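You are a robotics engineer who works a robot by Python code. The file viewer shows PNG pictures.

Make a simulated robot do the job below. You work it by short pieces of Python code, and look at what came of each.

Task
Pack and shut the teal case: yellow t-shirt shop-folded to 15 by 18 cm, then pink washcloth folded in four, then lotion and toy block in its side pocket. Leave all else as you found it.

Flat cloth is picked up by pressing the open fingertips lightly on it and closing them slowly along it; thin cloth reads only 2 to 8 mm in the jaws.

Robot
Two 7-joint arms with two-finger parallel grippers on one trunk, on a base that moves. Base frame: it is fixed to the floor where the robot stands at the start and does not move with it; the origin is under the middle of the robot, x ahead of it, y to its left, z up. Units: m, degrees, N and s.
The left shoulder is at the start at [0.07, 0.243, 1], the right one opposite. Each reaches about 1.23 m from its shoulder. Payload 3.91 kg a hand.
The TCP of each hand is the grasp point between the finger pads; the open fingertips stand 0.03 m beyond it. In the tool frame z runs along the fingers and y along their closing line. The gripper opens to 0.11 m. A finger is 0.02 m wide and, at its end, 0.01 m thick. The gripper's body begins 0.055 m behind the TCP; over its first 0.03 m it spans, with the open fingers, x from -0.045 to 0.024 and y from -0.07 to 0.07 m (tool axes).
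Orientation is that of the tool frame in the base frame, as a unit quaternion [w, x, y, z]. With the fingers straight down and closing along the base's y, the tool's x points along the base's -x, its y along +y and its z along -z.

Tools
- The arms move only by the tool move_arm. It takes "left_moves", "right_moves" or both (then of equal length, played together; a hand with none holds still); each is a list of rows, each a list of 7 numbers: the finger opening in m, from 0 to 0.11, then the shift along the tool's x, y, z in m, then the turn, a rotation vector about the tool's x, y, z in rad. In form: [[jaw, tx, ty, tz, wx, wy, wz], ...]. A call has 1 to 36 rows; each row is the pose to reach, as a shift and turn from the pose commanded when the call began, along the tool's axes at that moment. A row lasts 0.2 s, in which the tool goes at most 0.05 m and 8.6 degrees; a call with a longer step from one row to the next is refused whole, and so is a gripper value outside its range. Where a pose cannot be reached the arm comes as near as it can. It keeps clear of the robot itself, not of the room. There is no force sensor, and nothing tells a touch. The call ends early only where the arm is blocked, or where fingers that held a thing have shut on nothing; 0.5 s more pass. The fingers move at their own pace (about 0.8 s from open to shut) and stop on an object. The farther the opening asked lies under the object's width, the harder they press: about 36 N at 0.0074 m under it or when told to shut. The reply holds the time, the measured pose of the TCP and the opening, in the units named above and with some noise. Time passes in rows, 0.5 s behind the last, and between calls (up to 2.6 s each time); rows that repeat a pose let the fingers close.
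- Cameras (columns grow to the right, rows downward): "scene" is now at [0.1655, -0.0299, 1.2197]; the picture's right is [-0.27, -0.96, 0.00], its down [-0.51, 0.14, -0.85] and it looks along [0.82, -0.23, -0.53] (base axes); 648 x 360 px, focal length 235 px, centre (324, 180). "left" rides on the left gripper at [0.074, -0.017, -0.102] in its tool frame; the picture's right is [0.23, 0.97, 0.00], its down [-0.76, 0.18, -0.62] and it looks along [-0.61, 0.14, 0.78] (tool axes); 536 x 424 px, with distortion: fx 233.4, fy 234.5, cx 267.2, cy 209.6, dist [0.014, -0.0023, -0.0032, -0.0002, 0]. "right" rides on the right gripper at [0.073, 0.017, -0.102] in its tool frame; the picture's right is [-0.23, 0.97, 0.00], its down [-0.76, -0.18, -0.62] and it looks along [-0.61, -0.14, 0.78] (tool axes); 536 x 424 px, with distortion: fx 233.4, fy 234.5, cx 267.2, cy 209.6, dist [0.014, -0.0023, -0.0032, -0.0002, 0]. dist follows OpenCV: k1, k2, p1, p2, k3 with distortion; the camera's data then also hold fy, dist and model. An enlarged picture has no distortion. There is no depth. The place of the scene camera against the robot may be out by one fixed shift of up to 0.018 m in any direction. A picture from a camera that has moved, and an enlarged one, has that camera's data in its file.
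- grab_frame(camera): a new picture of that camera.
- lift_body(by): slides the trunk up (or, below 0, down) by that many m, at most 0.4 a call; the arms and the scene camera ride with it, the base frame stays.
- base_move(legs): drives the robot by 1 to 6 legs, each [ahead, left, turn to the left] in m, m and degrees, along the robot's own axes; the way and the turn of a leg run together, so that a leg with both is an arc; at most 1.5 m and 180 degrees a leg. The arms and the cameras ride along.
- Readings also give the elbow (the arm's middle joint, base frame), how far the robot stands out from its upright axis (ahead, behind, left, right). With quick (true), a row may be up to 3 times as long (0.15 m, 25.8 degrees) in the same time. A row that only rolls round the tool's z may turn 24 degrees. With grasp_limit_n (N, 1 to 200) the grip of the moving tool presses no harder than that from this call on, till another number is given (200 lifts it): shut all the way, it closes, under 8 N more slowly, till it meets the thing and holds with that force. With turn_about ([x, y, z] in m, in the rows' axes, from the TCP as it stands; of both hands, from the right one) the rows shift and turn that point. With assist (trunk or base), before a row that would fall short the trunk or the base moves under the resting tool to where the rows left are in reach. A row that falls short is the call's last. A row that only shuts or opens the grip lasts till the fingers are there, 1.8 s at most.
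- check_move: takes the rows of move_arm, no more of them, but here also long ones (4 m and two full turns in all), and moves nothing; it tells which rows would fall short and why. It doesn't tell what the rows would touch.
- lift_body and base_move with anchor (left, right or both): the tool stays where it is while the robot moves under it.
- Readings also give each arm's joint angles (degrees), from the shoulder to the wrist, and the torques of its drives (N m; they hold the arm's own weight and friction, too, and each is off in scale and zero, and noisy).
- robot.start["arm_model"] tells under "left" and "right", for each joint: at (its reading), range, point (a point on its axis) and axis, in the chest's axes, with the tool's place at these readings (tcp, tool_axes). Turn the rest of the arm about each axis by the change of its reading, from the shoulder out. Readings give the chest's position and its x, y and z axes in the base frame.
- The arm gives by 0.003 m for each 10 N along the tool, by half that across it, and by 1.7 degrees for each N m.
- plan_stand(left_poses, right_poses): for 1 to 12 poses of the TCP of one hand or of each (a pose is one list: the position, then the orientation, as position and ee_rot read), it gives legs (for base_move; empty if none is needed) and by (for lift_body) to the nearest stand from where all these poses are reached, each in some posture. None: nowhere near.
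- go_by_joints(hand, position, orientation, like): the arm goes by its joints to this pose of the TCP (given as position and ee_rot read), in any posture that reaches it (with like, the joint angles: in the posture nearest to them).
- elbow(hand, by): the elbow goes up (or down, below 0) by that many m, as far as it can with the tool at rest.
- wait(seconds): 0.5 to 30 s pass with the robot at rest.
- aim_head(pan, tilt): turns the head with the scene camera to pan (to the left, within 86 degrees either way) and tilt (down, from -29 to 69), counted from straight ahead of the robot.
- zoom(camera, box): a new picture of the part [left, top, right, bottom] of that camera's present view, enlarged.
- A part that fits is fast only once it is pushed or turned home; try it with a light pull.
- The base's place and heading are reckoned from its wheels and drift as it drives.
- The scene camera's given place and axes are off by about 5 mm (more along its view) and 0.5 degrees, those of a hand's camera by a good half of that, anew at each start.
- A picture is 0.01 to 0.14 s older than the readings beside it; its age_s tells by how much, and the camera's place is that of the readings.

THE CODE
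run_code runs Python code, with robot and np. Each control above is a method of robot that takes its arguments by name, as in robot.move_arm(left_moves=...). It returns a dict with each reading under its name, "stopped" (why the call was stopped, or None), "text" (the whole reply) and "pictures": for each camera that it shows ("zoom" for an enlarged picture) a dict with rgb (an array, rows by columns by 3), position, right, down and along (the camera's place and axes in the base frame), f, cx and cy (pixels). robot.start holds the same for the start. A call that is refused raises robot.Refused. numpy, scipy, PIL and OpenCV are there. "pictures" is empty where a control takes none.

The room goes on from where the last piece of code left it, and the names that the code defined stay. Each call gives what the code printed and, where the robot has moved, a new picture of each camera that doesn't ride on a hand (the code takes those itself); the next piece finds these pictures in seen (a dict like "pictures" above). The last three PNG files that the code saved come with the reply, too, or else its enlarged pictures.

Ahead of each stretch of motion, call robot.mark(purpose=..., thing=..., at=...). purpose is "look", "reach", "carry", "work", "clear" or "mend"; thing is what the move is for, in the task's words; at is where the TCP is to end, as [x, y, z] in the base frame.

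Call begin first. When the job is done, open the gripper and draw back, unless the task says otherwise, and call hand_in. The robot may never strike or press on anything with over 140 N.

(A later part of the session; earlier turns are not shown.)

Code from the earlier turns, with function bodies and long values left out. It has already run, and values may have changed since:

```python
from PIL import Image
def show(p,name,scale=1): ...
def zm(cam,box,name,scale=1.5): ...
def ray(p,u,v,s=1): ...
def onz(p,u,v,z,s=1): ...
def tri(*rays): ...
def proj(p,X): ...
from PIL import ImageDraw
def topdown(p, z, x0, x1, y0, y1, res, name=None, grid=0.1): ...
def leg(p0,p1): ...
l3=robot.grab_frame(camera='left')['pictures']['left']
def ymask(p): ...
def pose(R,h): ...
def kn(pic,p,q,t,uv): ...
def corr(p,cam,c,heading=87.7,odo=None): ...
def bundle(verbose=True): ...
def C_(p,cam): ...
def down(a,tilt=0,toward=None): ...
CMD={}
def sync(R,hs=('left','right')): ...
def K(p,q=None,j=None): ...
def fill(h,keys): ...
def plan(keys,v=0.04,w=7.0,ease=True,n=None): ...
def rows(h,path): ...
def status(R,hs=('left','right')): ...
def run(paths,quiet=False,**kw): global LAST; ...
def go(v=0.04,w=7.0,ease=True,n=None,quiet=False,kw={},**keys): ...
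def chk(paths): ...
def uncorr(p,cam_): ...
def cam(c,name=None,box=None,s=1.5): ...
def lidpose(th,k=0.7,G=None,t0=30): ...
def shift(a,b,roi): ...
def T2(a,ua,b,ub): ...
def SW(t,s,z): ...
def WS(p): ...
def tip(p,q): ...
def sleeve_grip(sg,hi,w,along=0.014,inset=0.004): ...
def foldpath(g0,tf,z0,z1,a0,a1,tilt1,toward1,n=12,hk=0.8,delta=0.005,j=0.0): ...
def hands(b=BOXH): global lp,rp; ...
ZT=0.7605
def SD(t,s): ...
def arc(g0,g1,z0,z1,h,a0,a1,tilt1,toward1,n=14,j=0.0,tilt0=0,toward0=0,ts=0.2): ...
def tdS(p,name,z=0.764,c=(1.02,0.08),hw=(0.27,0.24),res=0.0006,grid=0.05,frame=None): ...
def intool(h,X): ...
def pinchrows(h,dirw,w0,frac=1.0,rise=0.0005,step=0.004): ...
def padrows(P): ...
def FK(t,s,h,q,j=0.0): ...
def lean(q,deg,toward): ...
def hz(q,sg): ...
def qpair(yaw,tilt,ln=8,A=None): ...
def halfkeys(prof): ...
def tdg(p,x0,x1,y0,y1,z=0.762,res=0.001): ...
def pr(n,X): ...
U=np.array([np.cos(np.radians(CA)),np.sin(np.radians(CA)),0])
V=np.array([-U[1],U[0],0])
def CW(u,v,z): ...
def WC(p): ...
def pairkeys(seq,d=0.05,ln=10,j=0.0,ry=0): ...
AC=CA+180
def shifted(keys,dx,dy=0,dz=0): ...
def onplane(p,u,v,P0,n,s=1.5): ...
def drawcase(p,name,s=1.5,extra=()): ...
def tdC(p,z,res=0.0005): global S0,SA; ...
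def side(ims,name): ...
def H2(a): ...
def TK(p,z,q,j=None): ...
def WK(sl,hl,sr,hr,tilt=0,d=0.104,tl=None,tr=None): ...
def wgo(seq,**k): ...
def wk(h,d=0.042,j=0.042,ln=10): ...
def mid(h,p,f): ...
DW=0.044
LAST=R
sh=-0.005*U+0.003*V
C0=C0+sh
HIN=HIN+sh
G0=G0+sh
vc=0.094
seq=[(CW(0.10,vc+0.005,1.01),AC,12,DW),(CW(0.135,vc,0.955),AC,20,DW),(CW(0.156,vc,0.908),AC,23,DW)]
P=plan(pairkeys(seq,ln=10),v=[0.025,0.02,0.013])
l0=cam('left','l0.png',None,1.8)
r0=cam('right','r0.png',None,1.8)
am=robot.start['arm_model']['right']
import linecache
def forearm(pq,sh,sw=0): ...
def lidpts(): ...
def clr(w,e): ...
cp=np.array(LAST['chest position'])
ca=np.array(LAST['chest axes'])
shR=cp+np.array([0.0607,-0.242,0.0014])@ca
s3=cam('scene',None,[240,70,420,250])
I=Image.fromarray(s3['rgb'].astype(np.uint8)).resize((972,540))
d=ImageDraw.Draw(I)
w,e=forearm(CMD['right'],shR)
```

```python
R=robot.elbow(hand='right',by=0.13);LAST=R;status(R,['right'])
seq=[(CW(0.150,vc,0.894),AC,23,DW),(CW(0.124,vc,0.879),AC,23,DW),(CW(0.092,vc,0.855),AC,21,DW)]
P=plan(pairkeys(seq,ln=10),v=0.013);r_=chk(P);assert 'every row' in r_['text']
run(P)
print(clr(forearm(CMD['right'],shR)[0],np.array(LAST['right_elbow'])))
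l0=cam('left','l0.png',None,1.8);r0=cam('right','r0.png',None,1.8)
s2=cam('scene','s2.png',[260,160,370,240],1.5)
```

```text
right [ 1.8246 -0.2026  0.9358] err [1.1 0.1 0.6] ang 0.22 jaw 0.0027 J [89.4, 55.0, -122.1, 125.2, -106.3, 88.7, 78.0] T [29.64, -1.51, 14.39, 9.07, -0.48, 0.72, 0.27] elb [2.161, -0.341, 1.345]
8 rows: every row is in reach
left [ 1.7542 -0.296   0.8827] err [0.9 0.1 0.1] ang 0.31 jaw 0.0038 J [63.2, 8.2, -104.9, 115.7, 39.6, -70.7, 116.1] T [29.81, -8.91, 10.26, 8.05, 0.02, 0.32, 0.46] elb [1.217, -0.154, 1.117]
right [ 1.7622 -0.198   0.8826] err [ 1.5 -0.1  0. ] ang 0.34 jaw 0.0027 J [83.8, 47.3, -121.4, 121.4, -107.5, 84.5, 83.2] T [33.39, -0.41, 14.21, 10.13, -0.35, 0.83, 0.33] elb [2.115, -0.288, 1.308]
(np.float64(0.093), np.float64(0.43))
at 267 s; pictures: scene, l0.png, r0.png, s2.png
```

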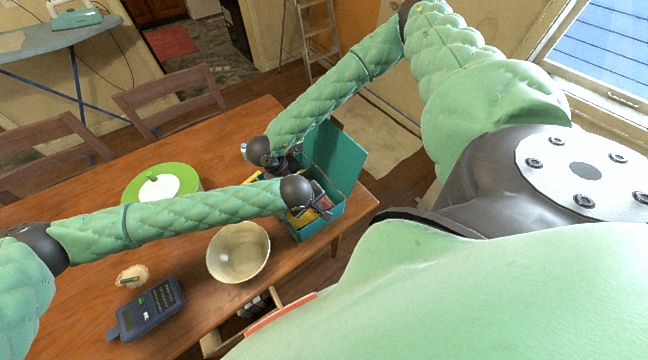

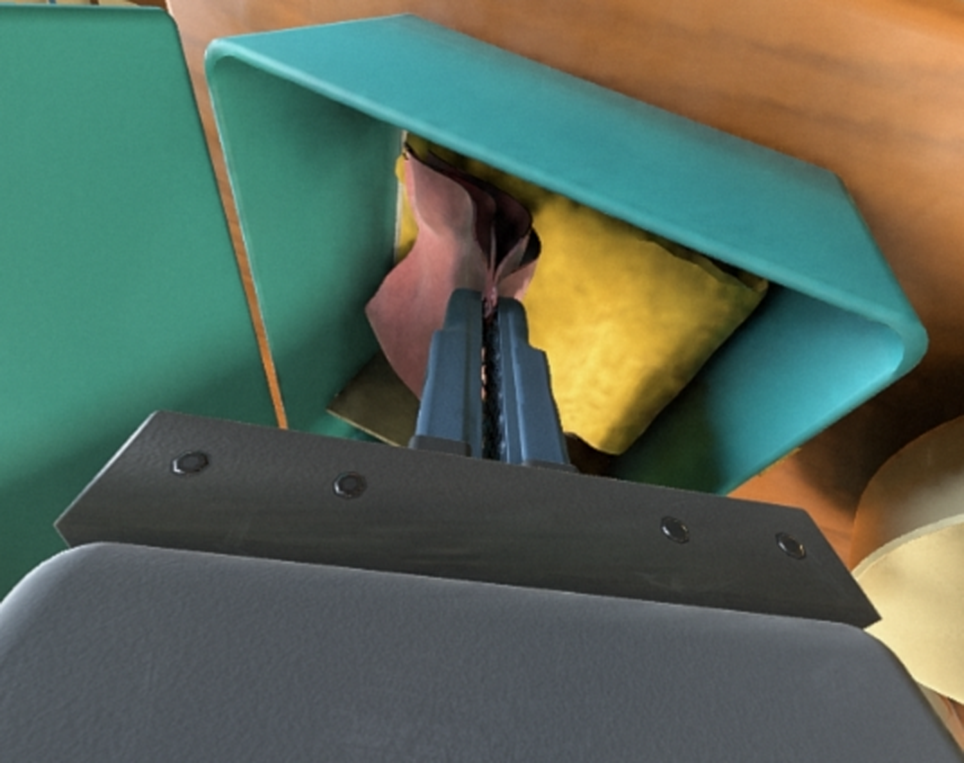

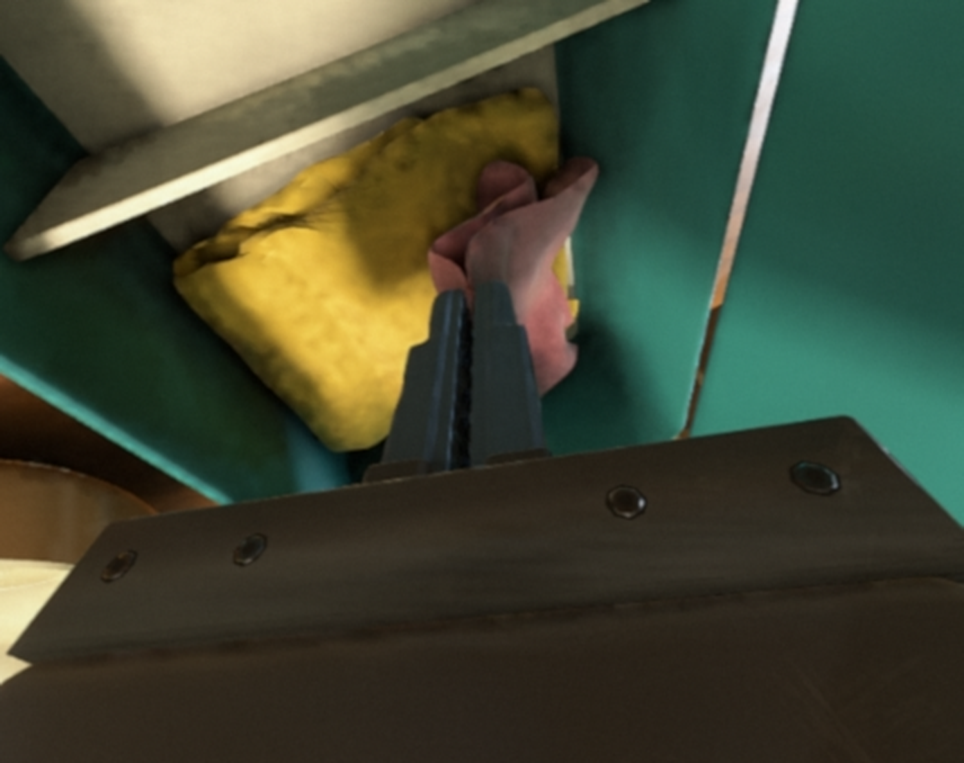

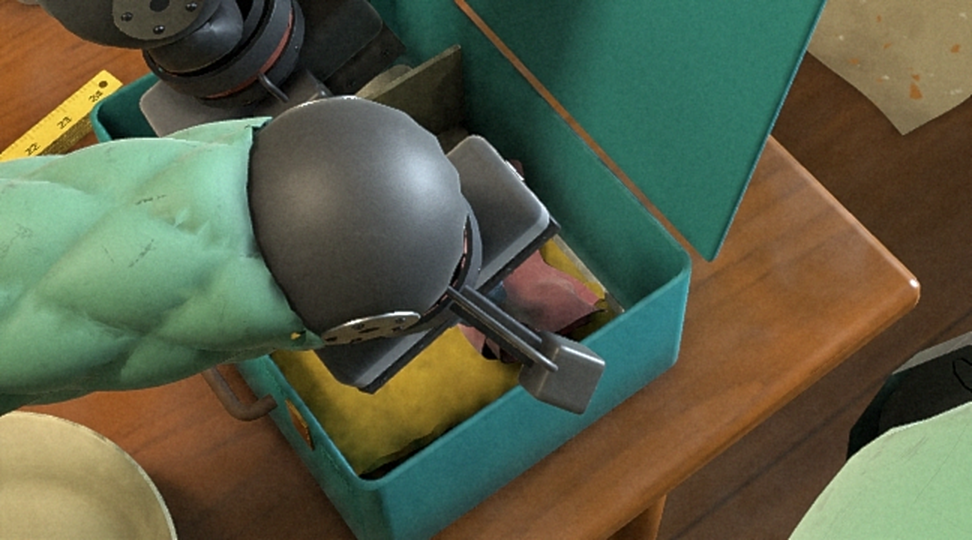

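```python
seq=[(CW(0.064,vc,0.831),AC,16,DW),(CW(0.041,vc,0.805),AC,8,DW)]
P=plan(pairkeys(seq,ln=10),v=0.012);r_=chk(P);assert 'every row' in r_['text']
run(P)
print(clr(forearm(CMD['right'],shR)[0],np.array(LAST['right_elbow'])))
l0=cam('left','l0.png',None,1.8);r0=cam('right','r0.png',None,1.8)
s2=cam('scene','s2.png',[260,160,370,240],1.5)
```

```text
7 rows: every row is in reach
left [ 1.7085 -0.2926  0.8344] err [-0.4  0.1  0.1] ang 0.44 jaw 0.0038 J [63.9, 8.0, -109.2, 113.3, 44.0, -77.4, 114.1] T [29.55, -9.62, 9.81, 6.95, 0.06, -0.13, 0.56] elb [1.219, -0.152, 1.12]
right [ 1.717  -0.1945  0.8351] err [0.7 0.1 0.8] ang 0.08 jaw 0.0027 J [78.4, 46.6, -118.8, 118.5, -108.7, 72.1, 79.8] T [32.9, 1.43, 14.41, 10.7, -0.47, 0.5, 0.27] elb [2.109, -0.29, 1.272]
(np.float64(0.063), np.float64(0.47))
at 269 s; pictures: scene, l0.png, r0.png, s2.png
```

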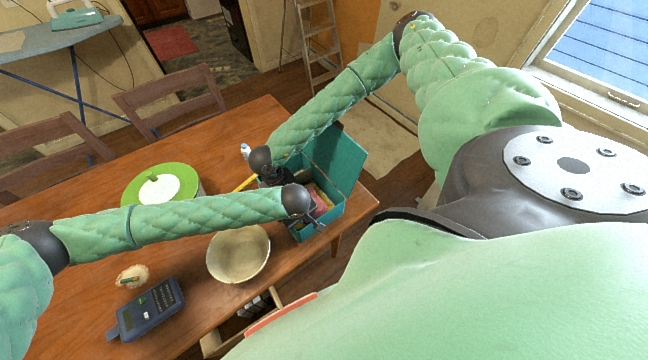

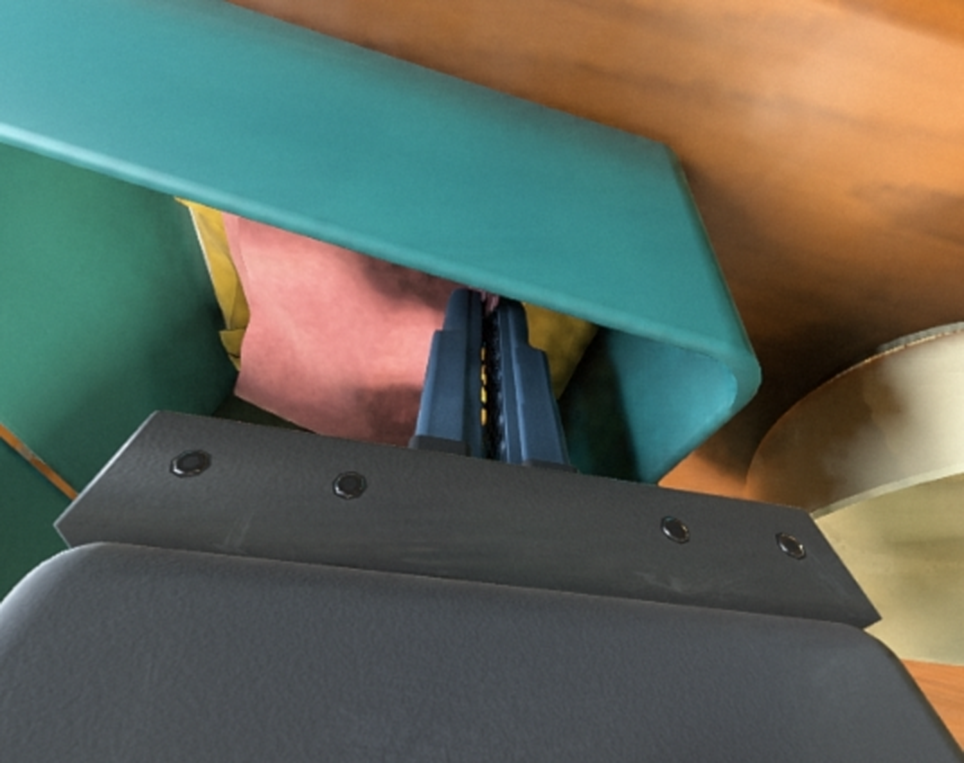

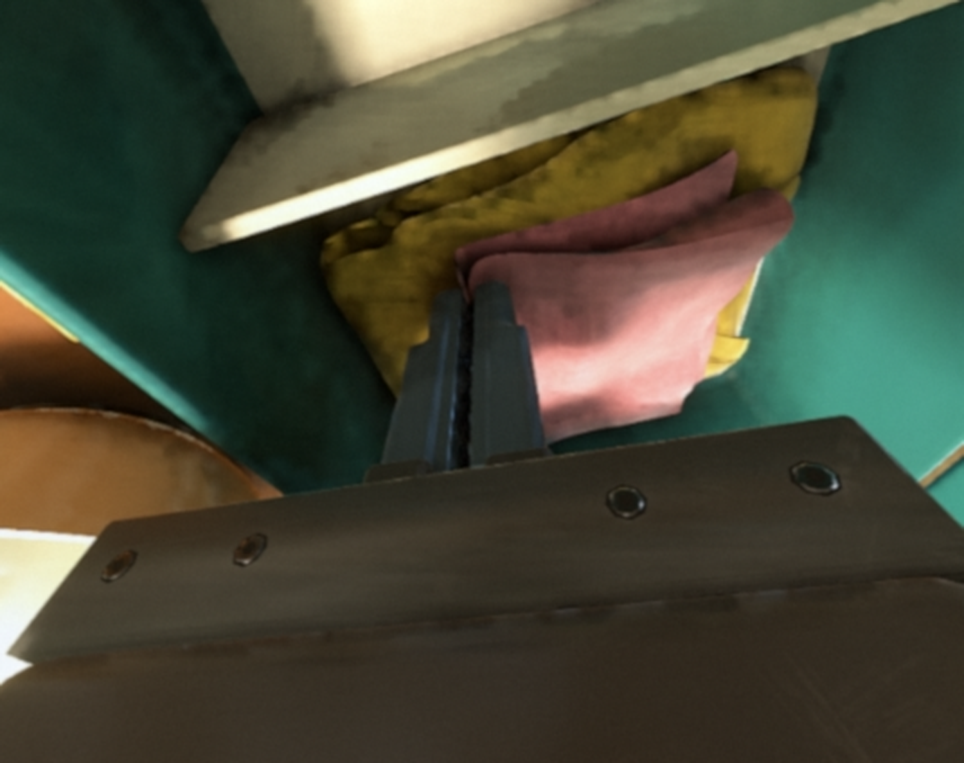

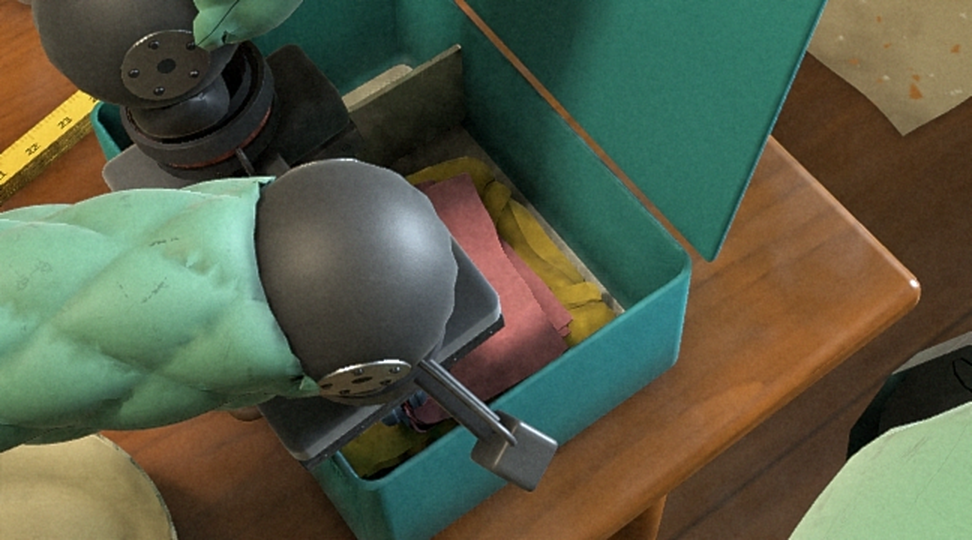

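```python
robot.mark(purpose='clear',thing='pink washcloth',at=CW(0.035,0.05,0.99).tolist())
rel={'left':[],'right':[]}
for u,z,tl,j in ((0.041,0.805,6,0.016),(0.040,0.805,3,0.026),(0.038,0.808,3,0.026),(0.035,0.817,3,0.026),(0.034,0.835,3,0.026),(0.034,0.868,3,0.026),(0.034,0.91,2,0.026),(0.034,0.945,1,0.026),(0.034,0.96,0,0.026)):
    k=pairkeys([(CW(u,vc,z),AC,tl,DW)],j=j)
    for h in rel:rel[h]+=k[h]
r_=chk(rel);assert 'every row' in r_['text']
run(rel)
l0=cam('left','l0.png',None,1.8);r0=cam('right','r0.png',None,1.8)
s2=cam('scene','s2.png',[265,165,355,240],1.5)
```

```text
9 rows: every row is in reach
left [ 1.7071 -0.2927  0.9894] err [ 1.1 -0.2 -0.1] ang 0.34 jaw 0.0259 J [73.6, 4.9, -100.7, 120.6, 60.1, -92.6, 116.0] T [31.52, -8.42, 10.72, 2.5, -0.27, -0.3, 0.51] elb [1.251, -0.115, 1.209]
right [ 1.7146 -0.1943  0.9903] err [1.2 0.1 0.8] ang 0.14 jaw 0.0257 J [87.9, 54.7, -111.7, 128.7, -96.6, 74.9, 75.7] T [29.46, -1.3, 14.77, 9.18, -0.1, 0.39, 0.22] elb [2.158, -0.336, 1.342]
at 272 s; pictures: scene, l0.png, r0.png, s2.png
```

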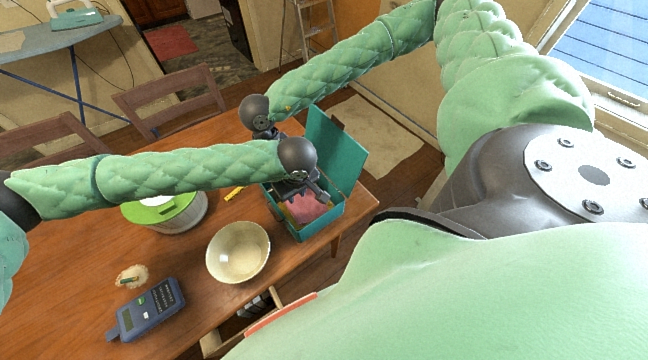

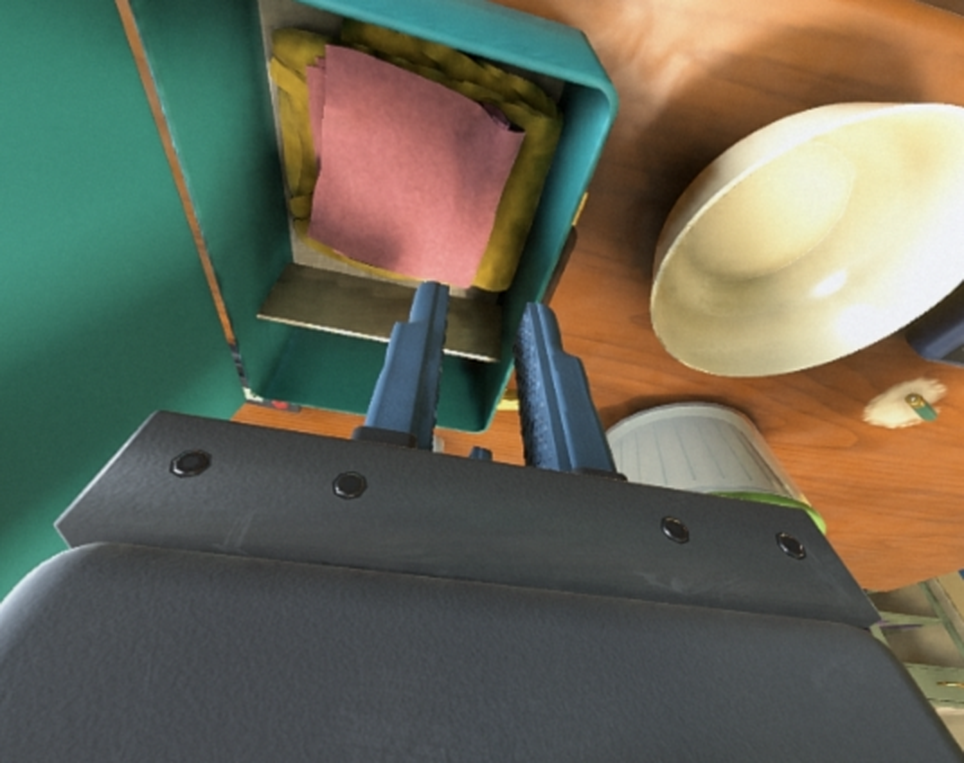

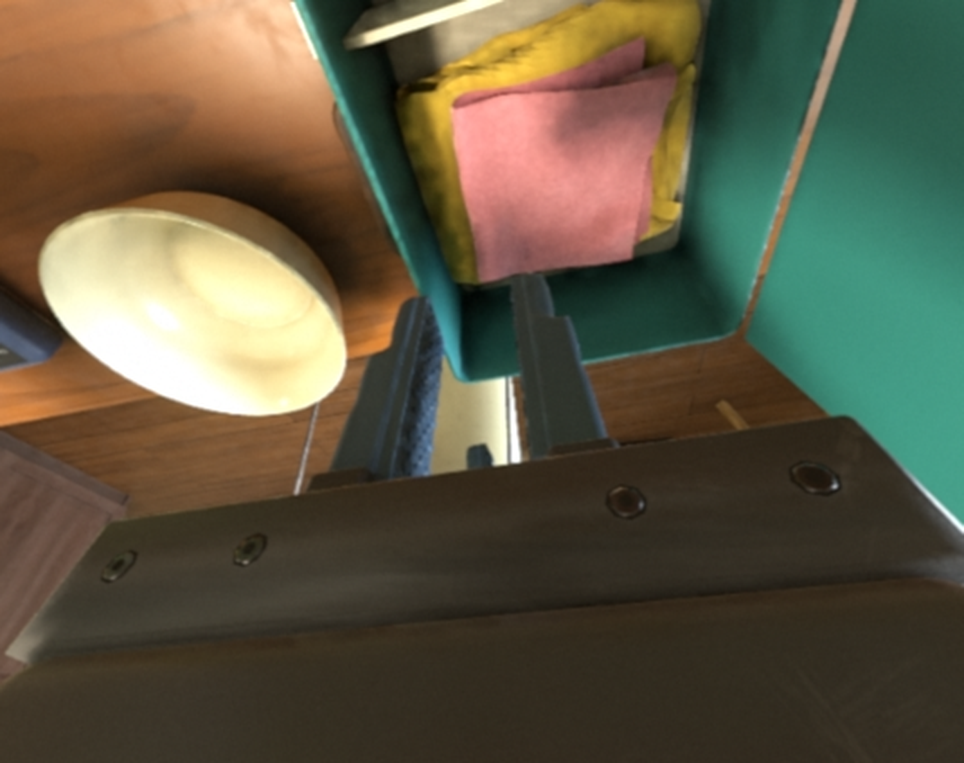

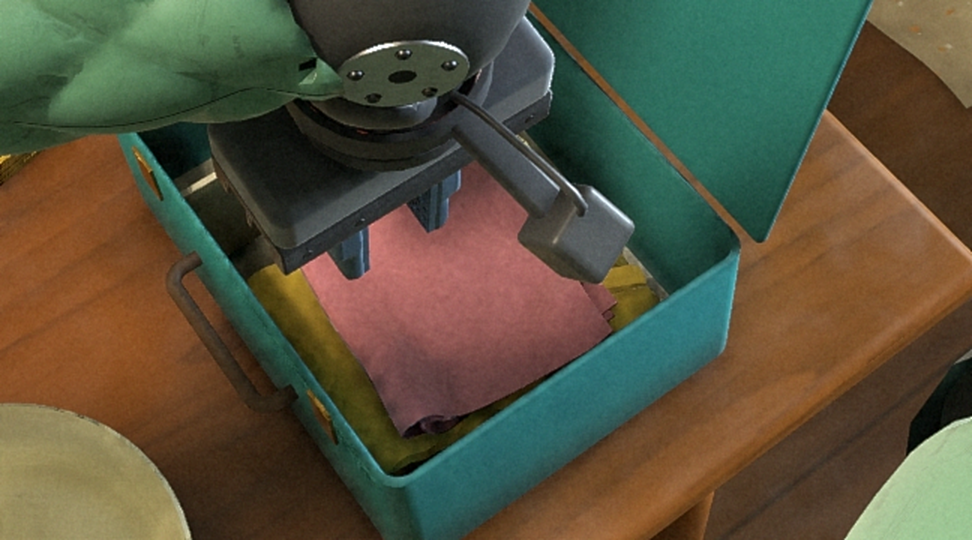

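```python
lp=cam('left','lz.png',[130,0,330,170],1.7);rp=cam('right','rz.png',[210,0,410,170],1.7)
side([tdC(lp,0.797),tdC(rp,0.797)],'t1.png')
for n,a,b in (('far back top',(307,236),(676,68)),('far front',(471,288),(453,108)),('near front',(524,133),(479,281)),('near back top',(327,45),(632,259))):
    X,e=tri(ray(l0,*a,1.8),ray(r0,*b,1.8));print(n,WC(X),e)
```

```text
far back top [0.1516 0.1419 0.8001] [0.0005, 0.0005]
far front [0.029  0.1528 0.8037] [0.0011, 0.0011]
near front [0.0195 0.039  0.8038] [0.0008, 0.0008]
near back top [0.1334 0.0259 0.7983] [0.0006, 0.0006]
at 272 s; pictures: rz.png, tmp.png, t1.png
```

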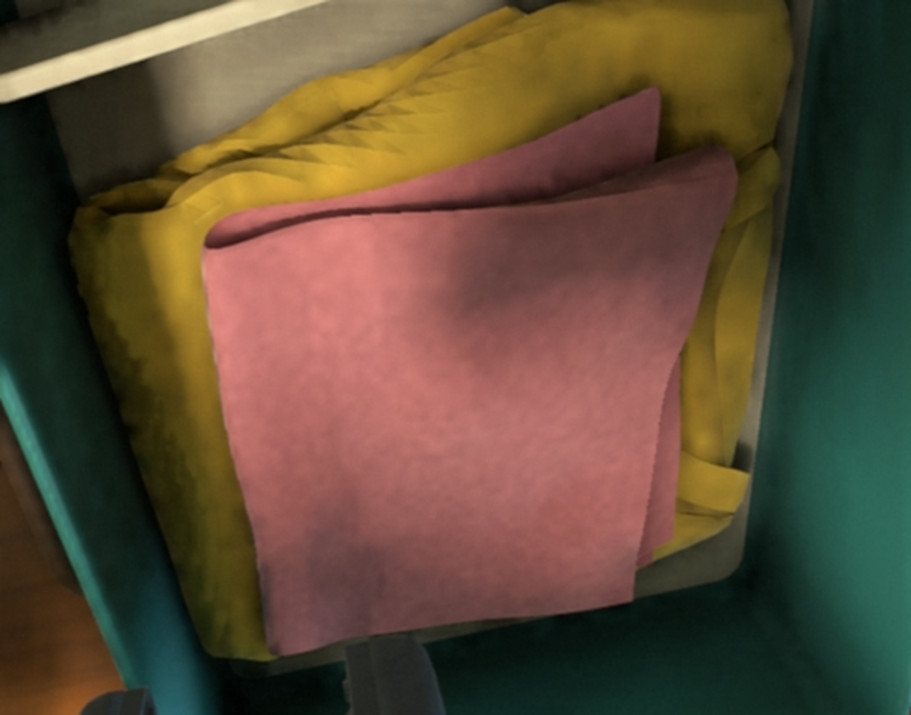

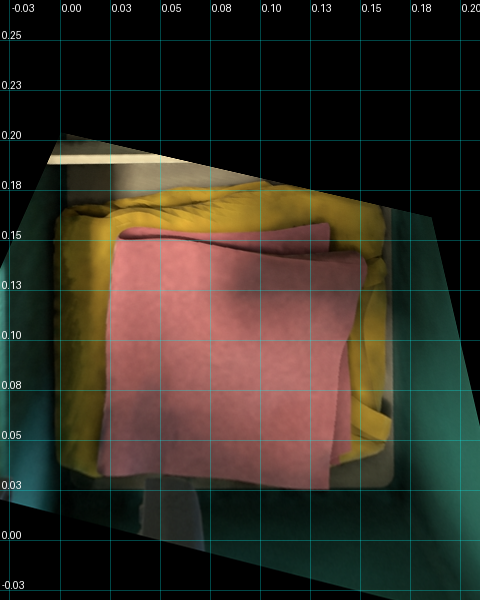

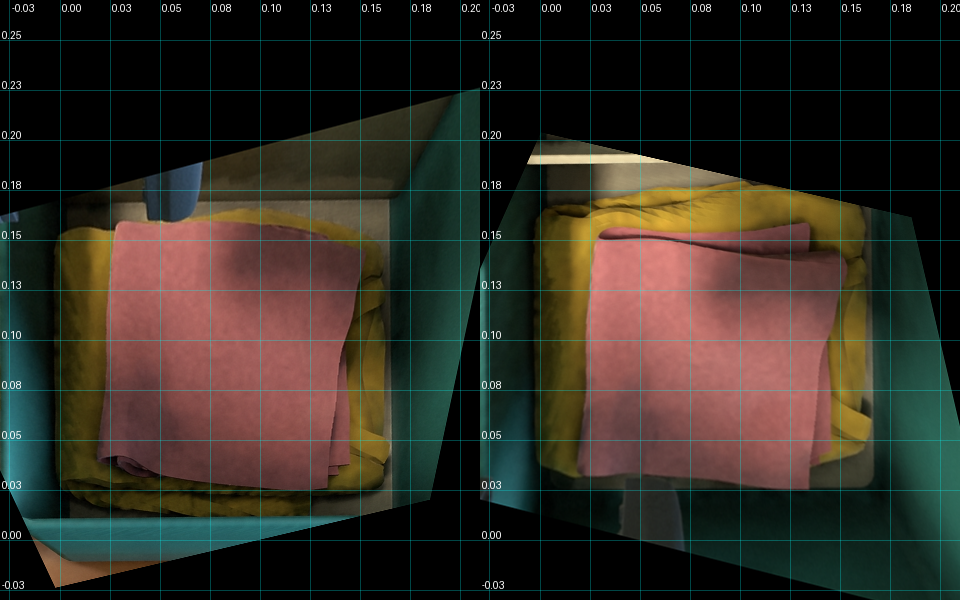

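View lz.png

```text
The path lz.png is not an absolute path, it should start with `/`. Maybe you meant /lz.png?
```

```python
a_=cam('left','a.png',[140,5,300,125],1.8);b_=cam('right','b.png',[320,10,400,150],1.8)
import os;print(os.getcwd())
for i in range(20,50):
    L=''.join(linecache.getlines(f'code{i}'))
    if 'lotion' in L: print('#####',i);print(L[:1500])
```

```text
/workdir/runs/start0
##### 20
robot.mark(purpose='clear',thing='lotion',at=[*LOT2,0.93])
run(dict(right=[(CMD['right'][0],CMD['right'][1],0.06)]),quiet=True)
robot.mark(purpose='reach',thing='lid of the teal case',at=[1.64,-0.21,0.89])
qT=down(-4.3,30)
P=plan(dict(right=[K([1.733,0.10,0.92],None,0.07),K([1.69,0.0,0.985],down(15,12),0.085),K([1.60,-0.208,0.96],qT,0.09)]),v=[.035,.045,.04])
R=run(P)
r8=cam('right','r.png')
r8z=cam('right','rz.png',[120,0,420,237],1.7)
at 272 s; pictures: a.png, b.png
```

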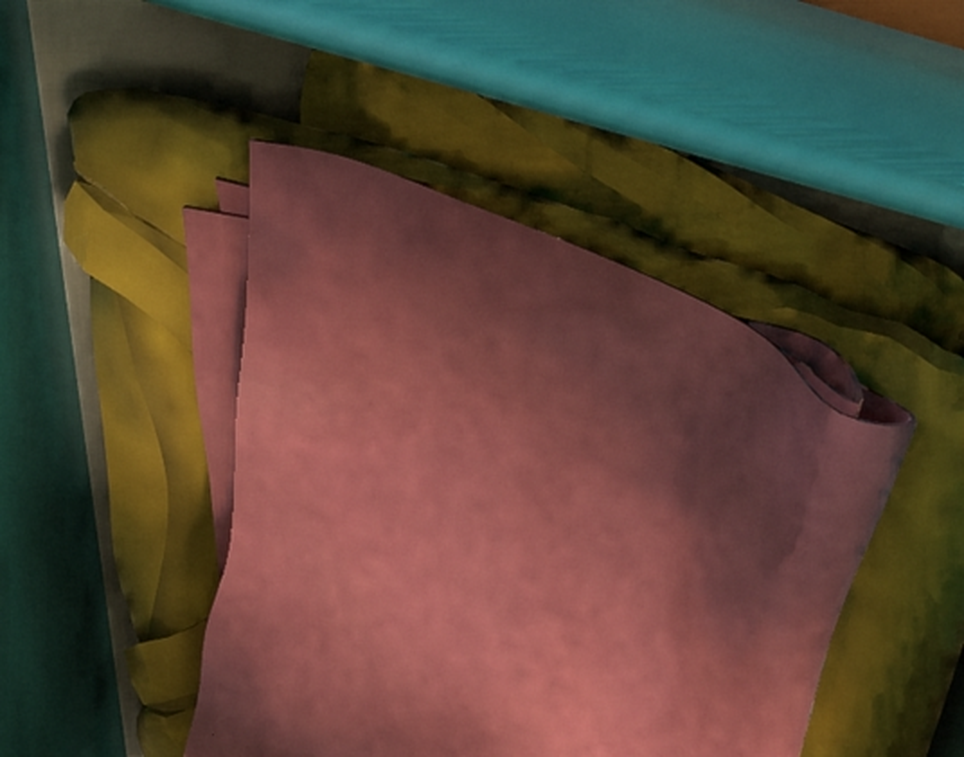

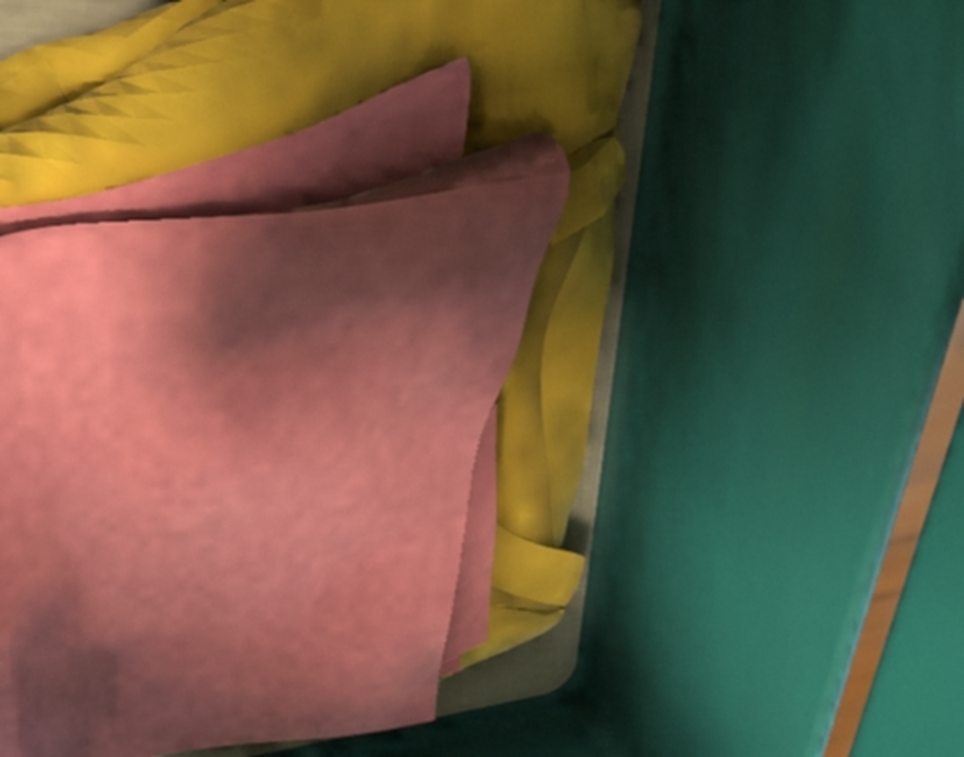

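```python
s0=cam('scene');uv=proj(s0,np.array([[1.36,0.232,0.78],[1.73,0.107,0.80]]));print(uv)
sb=cam('scene','sb.png',[int(uv[0,0]-50),int(uv[0,1]-30),int(uv[0,0]+50),int(uv[0,1]+40)],1.5)
sl=cam('scene','sl.png',[int(uv[1,0]-40),int(uv[1,1]-25),int(uv[1,0]+40),int(uv[1,1]+25)],1.5)
pics=[(n,v) for n,v in globals().items() if isinstance(v,dict) and 'rgb' in v and 'position' in v]
for n,v in pics:
    X=np.array([[1.36,0.232,0.78]]);d=(X[0]-v['position'])@v['along']
    if d>0:
        try:u=proj(v,X)[0]
        except Exception as e: continue
        H,W=v['rgb'].shape[:2]
        if 0<u[0]<W and 0<u[1]<H:print(n,np.round(v['position'],2),round(v['f']/d),u.round())
```

```text
[[146.2363 182.9383]
 [244.7661 150.9216]]
z1 [ 0.17 -0.03  1.22] 368 [191. 125.]
l [0.66 0.25 1.07] 360 [205. 337.]
z4 [ 0.17 -0.03  1.22] 1206 [182. 231.]
s0 [ 1.55 -0.6   1.55] 256 [146. 183.]
zz [ 0.17 -0.03  1.22] 320 [322. 108.]
zs [ 0.17 -0.03  1.42] 423 [145.  77.]
s1 [ 0.17 -0.03  1.42] 188 [216. 174.]
l1 [0.66 0.25 1.27] 290 [217. 276.]
r1 [ 0.7  -0.36  1.3 ] 323 [503. 232.]
zs2 [ 0.17 -0.03  1.42] 926 [  7. 317.]
l3 [ 1.08 -0.05  1.27] 448 [121. 151.]
r3 [ 1.69 -0.03  1.3 ] 454 [445. 119.]
c4 [ 1.32 -0.57  1.39] 388 [122. 116.]
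S [ 1.32 -0.57  1.39] 449 [507.  60.]
L3 [ 1.09 -0.05  1.27] 448 [121. 153.]
l5 [0.77 0.11 0.94] 521 [117. 376.]
r14 [ 0.88 -0.14  0.93] 550 [ 67. 371.]
rf [ 1.07 -0.04  0.97] 611 [400. 206.]
s8 [ 1.31 -0.57  1.39] 858 [638.  57.]
s9 [ 1.31 -0.57  1.39] 572 [389. 146.]
s10 [ 1.31 -0.57  1.39] 857 [638.  58.]
s11 [ 1.31 -0.57  1.39] 857 [640.  57.]
s12 [ 1.31 -0.57  1.39] 858 [639.  58.]
s13 [ 1.31 -0.57  1.39] 857 [639.  58.]
s14 [ 1.31 -0.57  1.39] 855 [639.  58.]
s16 [ 1.31 -0.57  1.39] 858 [638.  57.]
sA [ 1.31 -0.57  1.39] 238 [328. 131.]
sB [ 1.13 -0.54  1.39] 241 [372. 134.]
s18 [ 1.13 -0.54  1.39] 724 [569. 222.]
l0 [ 1.72 -0.38  1.07] 342 [361. 289.]
sw2 [ 0.99 -0.59  1.55] 1117 [639. 264.]
sb [ 1.55 -0.6   1.55] 1319 [325. 159.]
at 272 s; pictures: sb.png, sl.png
```

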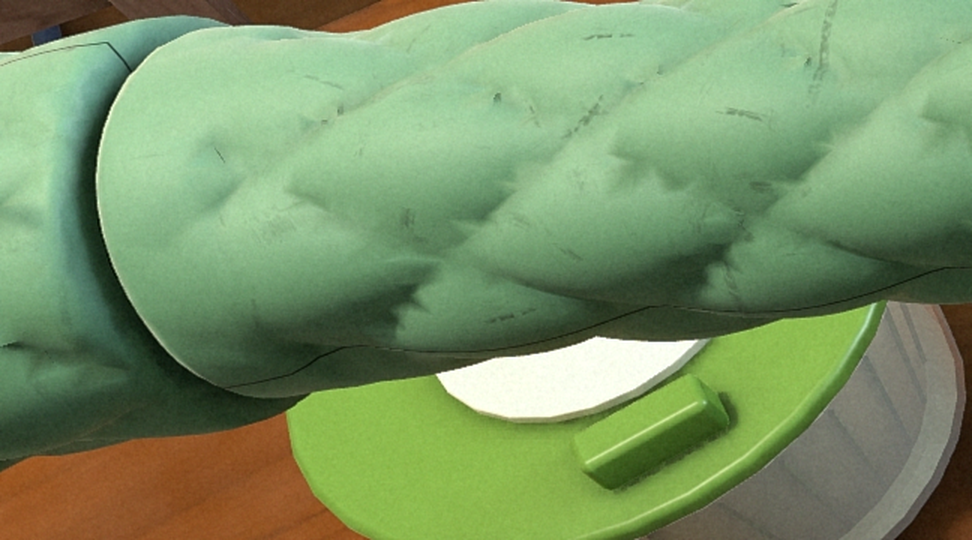

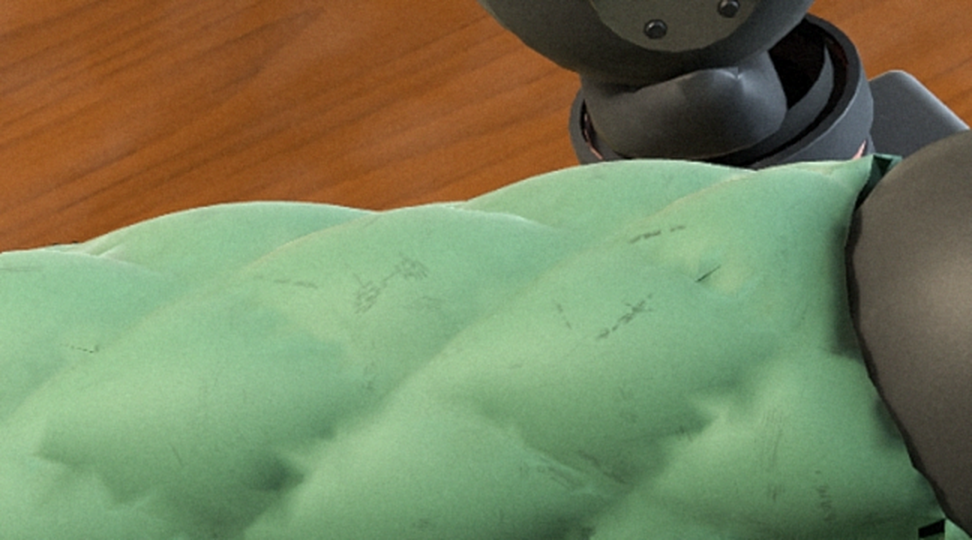

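```python
ims=[]
for n in ('z4','zs2','l1','l3','sw2','rf','s18','l5'):
    v=globals()[n];X=np.array([[1.36,0.232,0.78]]);u=proj(v,X)[0];d=(X[0]-v['position'])@v['along'];r=int(0.09*v['f']/d)
    I=Image.fromarray(v['rgb'].astype(np.uint8)).crop((int(u[0]-r),int(u[1]-r),int(u[0]+r),int(u[1]+r))).resize((320,320),Image.LANCZOS)
    ImageDraw.Draw(I).text((3,3),n);ims.append(I)
I=Image.new('RGB',(1280,640))
for i,m in enumerate(ims):I.paste(m,(320*(i%4),320*(i//4)))
I.save('blk.png')
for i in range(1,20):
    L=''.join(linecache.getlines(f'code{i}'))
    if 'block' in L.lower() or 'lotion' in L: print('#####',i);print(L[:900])
```

```text
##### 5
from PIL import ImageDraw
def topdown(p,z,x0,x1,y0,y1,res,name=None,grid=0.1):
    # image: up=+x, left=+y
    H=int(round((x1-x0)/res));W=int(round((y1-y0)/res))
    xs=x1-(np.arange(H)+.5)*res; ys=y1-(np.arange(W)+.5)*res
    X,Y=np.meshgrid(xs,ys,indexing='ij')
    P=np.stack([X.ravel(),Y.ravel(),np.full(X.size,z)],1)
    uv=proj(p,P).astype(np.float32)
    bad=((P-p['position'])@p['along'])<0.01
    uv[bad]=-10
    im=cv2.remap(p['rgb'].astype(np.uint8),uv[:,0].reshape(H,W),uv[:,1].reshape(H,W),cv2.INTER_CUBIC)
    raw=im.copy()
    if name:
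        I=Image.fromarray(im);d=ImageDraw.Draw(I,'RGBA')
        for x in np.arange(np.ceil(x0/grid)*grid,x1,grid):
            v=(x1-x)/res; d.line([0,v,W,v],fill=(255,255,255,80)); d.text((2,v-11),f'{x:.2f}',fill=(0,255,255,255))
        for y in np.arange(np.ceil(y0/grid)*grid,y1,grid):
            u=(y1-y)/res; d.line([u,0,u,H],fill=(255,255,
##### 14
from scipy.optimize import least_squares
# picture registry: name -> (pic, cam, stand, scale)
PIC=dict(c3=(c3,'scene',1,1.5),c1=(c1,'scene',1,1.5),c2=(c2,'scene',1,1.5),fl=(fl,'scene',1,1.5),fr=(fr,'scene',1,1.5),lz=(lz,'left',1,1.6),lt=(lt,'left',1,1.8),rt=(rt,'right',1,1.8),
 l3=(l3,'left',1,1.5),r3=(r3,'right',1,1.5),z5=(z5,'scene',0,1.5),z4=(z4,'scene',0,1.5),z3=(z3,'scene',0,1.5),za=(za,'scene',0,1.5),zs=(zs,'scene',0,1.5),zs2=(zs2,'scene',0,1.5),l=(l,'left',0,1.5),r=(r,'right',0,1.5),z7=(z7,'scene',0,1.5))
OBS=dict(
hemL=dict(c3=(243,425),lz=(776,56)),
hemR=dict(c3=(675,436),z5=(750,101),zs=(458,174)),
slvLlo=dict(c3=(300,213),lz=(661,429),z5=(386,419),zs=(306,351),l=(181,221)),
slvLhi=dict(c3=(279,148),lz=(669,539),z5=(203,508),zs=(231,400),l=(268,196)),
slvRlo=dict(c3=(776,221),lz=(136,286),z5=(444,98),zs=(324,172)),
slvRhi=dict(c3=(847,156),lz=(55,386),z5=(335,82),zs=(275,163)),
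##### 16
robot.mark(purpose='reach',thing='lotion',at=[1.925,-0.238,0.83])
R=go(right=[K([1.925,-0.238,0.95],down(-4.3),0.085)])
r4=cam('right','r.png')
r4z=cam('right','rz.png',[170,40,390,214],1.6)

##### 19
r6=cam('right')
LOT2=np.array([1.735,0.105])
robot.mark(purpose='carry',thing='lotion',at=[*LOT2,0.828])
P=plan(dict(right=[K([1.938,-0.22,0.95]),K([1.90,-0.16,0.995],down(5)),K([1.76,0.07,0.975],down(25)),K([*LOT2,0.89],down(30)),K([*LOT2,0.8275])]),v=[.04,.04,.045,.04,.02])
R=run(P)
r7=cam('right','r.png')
at 272 s; pictures: blk.png
```

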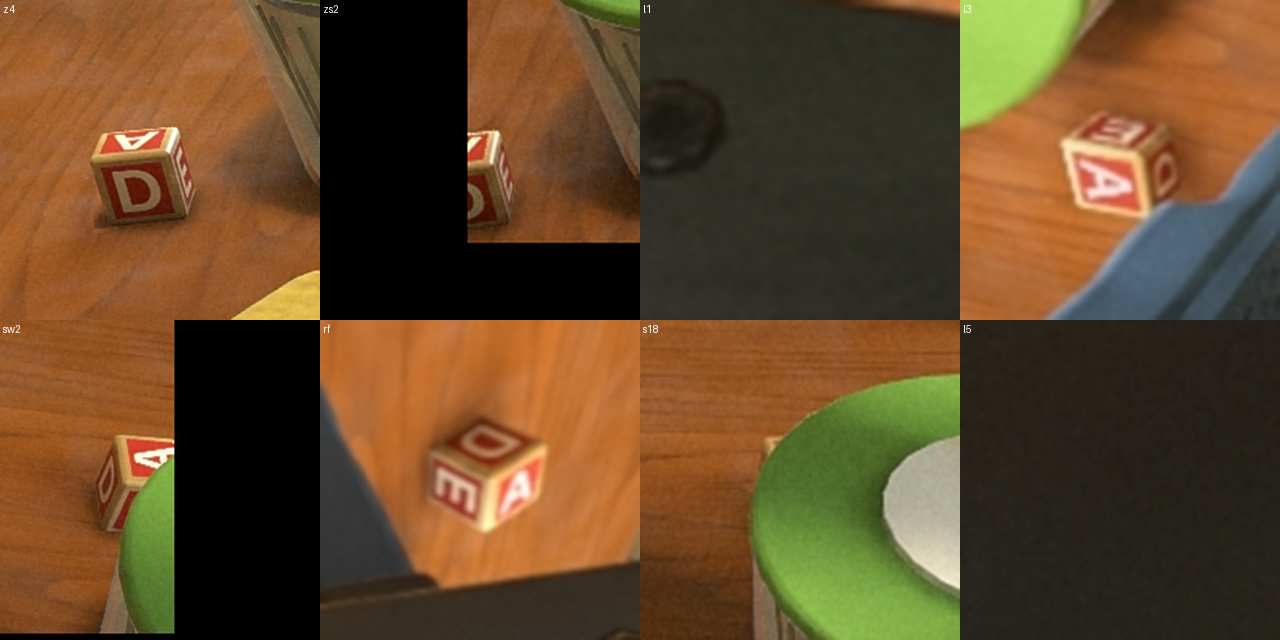

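```python
def crop2px(n,x,y):
    v=globals()[n];X=np.array([[1.36,0.232,0.78]]);u=proj(v,X)[0];d=(X[0]-v['position'])@v['along'];r=int(0.09*v['f']/d)
    x0,y0=int(u[0]-r),int(u[1]-r);x1=int(u[0]+r)
    k=(x1-x0)/320;return v,x0+(x+.5)*k-.5,y0+(y+.5)*k-.5
for zt in (0.798,0.803):
  print('l3 top',[onz(*crop2px('l3',x-960,y),zt).round(4) for x,y in ((1061,138),(1139,153),(1151,219),(1076,206))])
print('rf bottom',[onz(*crop2px('rf',x-320,y-320),ZT).round(4) for x,y in ((483,415),(430,452),(428,502))])
print('rf top',[onz(*crop2px('rf',x-320,y-320),0.803).round(4) for x,y in ((548,449),(490,482),(486,533),(540,497))])
print('z4 bottom',[onz(*crop2px('z4',x,y),ZT).round(4) for x,y in ((105,227),(187,219),(196,192))])
topdown(l3,0.885,1.25,1.6,-0.1,0.3,0.0005,'tdsp.png',grid=0.05);
```

```text
l3 top [array([1.3798, 0.2141, 0.798 ]), array([1.3416, 0.2149, 0.798 ]), array([1.3424, 0.2543, 0.798 ]), array([1.3811, 0.2539, 0.798 ])]
l3 top [array([1.3767, 0.2113, 0.803 ]), array([1.3388, 0.2121, 0.803 ]), array([1.3397, 0.2511, 0.803 ]), array([1.378 , 0.2507, 0.803 ])]
rf bottom [array([1.336 , 0.2523, 0.7605]), array([1.3384, 0.2132, 0.7605]), array([1.376 , 0.2137, 0.7605])]
rf top [array([1.3329, 0.2451, 0.803 ]), array([1.3289, 0.2047, 0.803 ]), array([1.3655, 0.2066, 0.803 ]), array([1.3663, 0.246 , 0.803 ])]
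z4 bottom [array([1.3188, 0.2601, 0.7605]), array([1.3185, 0.2185, 0.7605]), array([1.3574, 0.2184, 0.7605])]
at 272 s; pictures: tdsp.png
```

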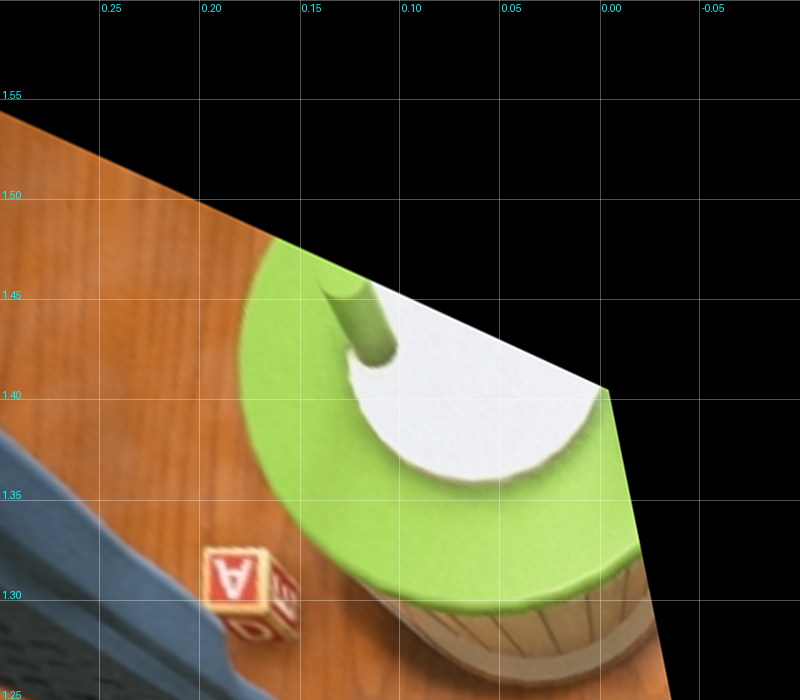

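```python
LOT=np.array([1.729,0.107]);BLK=np.array([1.355,0.235])
qL=down(265.7);qB=down(90,6,270)
P=plan(dict(right=[K([1.718,-0.10,1.0],None,0.04),K([1.725,0.04,0.98],down(265.7,3),0.06),K([*LOT,0.925],qL,0.07)],
            left=[K([1.61,-0.17,1.04],None,0.04),K([1.42,0.12,1.05],down(90,3,270),0.065),K([*BLK+[0,0.008],0.96],qB,0.075)]),v=[0.045,0.047,0.04])
chk(P)
for i in range(0,len(P['left']),2): print(i,P['left'][i][0].round(3),P['right'][i][0].round(3))
```

```text
17 rows: every row is in reach
0 [ 1.693 -0.277  0.998] [ 1.714 -0.181  0.992]
2 [ 1.642 -0.212  1.03 ] [ 1.717 -0.129  0.999]
4 [ 1.59  -0.143  1.042] [ 1.719 -0.084  1.   ]
6 [ 1.536 -0.065  1.046] [ 1.721 -0.045  0.997]
8 [1.484 0.016 1.049] [ 1.722 -0.008  0.991]
10 [1.437 0.092 1.05 ] [1.724 0.026 0.984]
12 [1.399 0.157 1.04 ] [1.726 0.059 0.971]
14 [1.369 0.214 0.993] [1.728 0.091 0.943]
16 [1.355 0.243 0.96 ] [1.729 0.107 0.925]
at 272 s; pictures: scene
```

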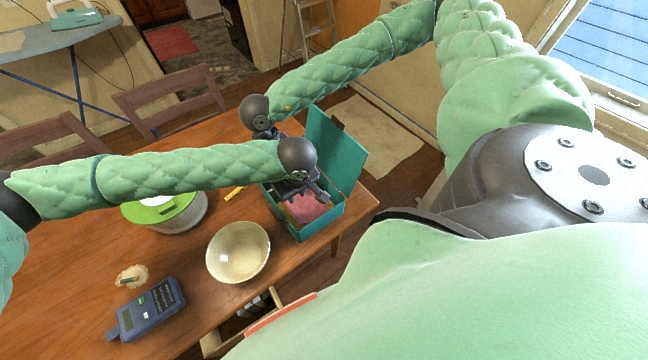

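```python
for sw in (0,15,25):print(sw,clr(*forearm((np.array([*LOT,0.925]),qL),shR,sw)),clr(*forearm((np.array([*LOT,0.83]),qL),shR,sw)),clr(*forearm((CW(0.116,0.2255,0.835),qL),shR,sw)))
robot.mark(purpose='reach',thing='lotion and toy block',at=[*LOT.tolist(),0.83])
run(P,grasp_limit_n=15)
print(clr(forearm(CMD['right'],shR)[0],np.array(LAST['right_elbow'])))
l0=cam('left','l0.png',None,1.8);r0=cam('right','r0.png',None,1.8)
sl=cam('scene','sl.png',[215,125,275,170],1.5)
```

```text
0 (np.float64(0.122), np.float64(0.52)) (np.float64(0.058), np.float64(0.55)) (np.float64(0.009), np.float64(0.33))
15 (np.float64(0.165), np.float64(0.47)) (np.float64(0.1), np.float64(0.53)) (np.float64(0.019), np.float64(0.31))
25 (np.float64(0.191), np.float64(0.43)) (np.float64(0.128), np.float64(0.5)) (np.float64(0.04), np.float64(0.3))
right [1.7296 0.1072 0.9258] err [0.6 0.2 0.8] ang 0.16 jaw 0.0707 J [84.5, 39.4, -108.3, 90.1, -95.3, 67.9, 54.2] T [43.1, -0.88, 17.32, 5.77, -0.24, 0.29, 0.22] elb [2.057, -0.234, 1.314]
left [1.3554 0.2428 0.9594] err [ 0.4 -0.2 -0.6] ang 0.18 jaw 0.0737 J [78.3, 26.7, -92.7, 65.9, 87.2, -82.2, 42.0] T [46.69, -3.18, 11.25, -2.59, 0.02, -0.4, 0.52] elb [1.05, -0.135, 1.264]
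(np.float64(0.162), np.float64(0.46))
at 276 s; pictures: scene, l0.png, r0.png, sl.png
```

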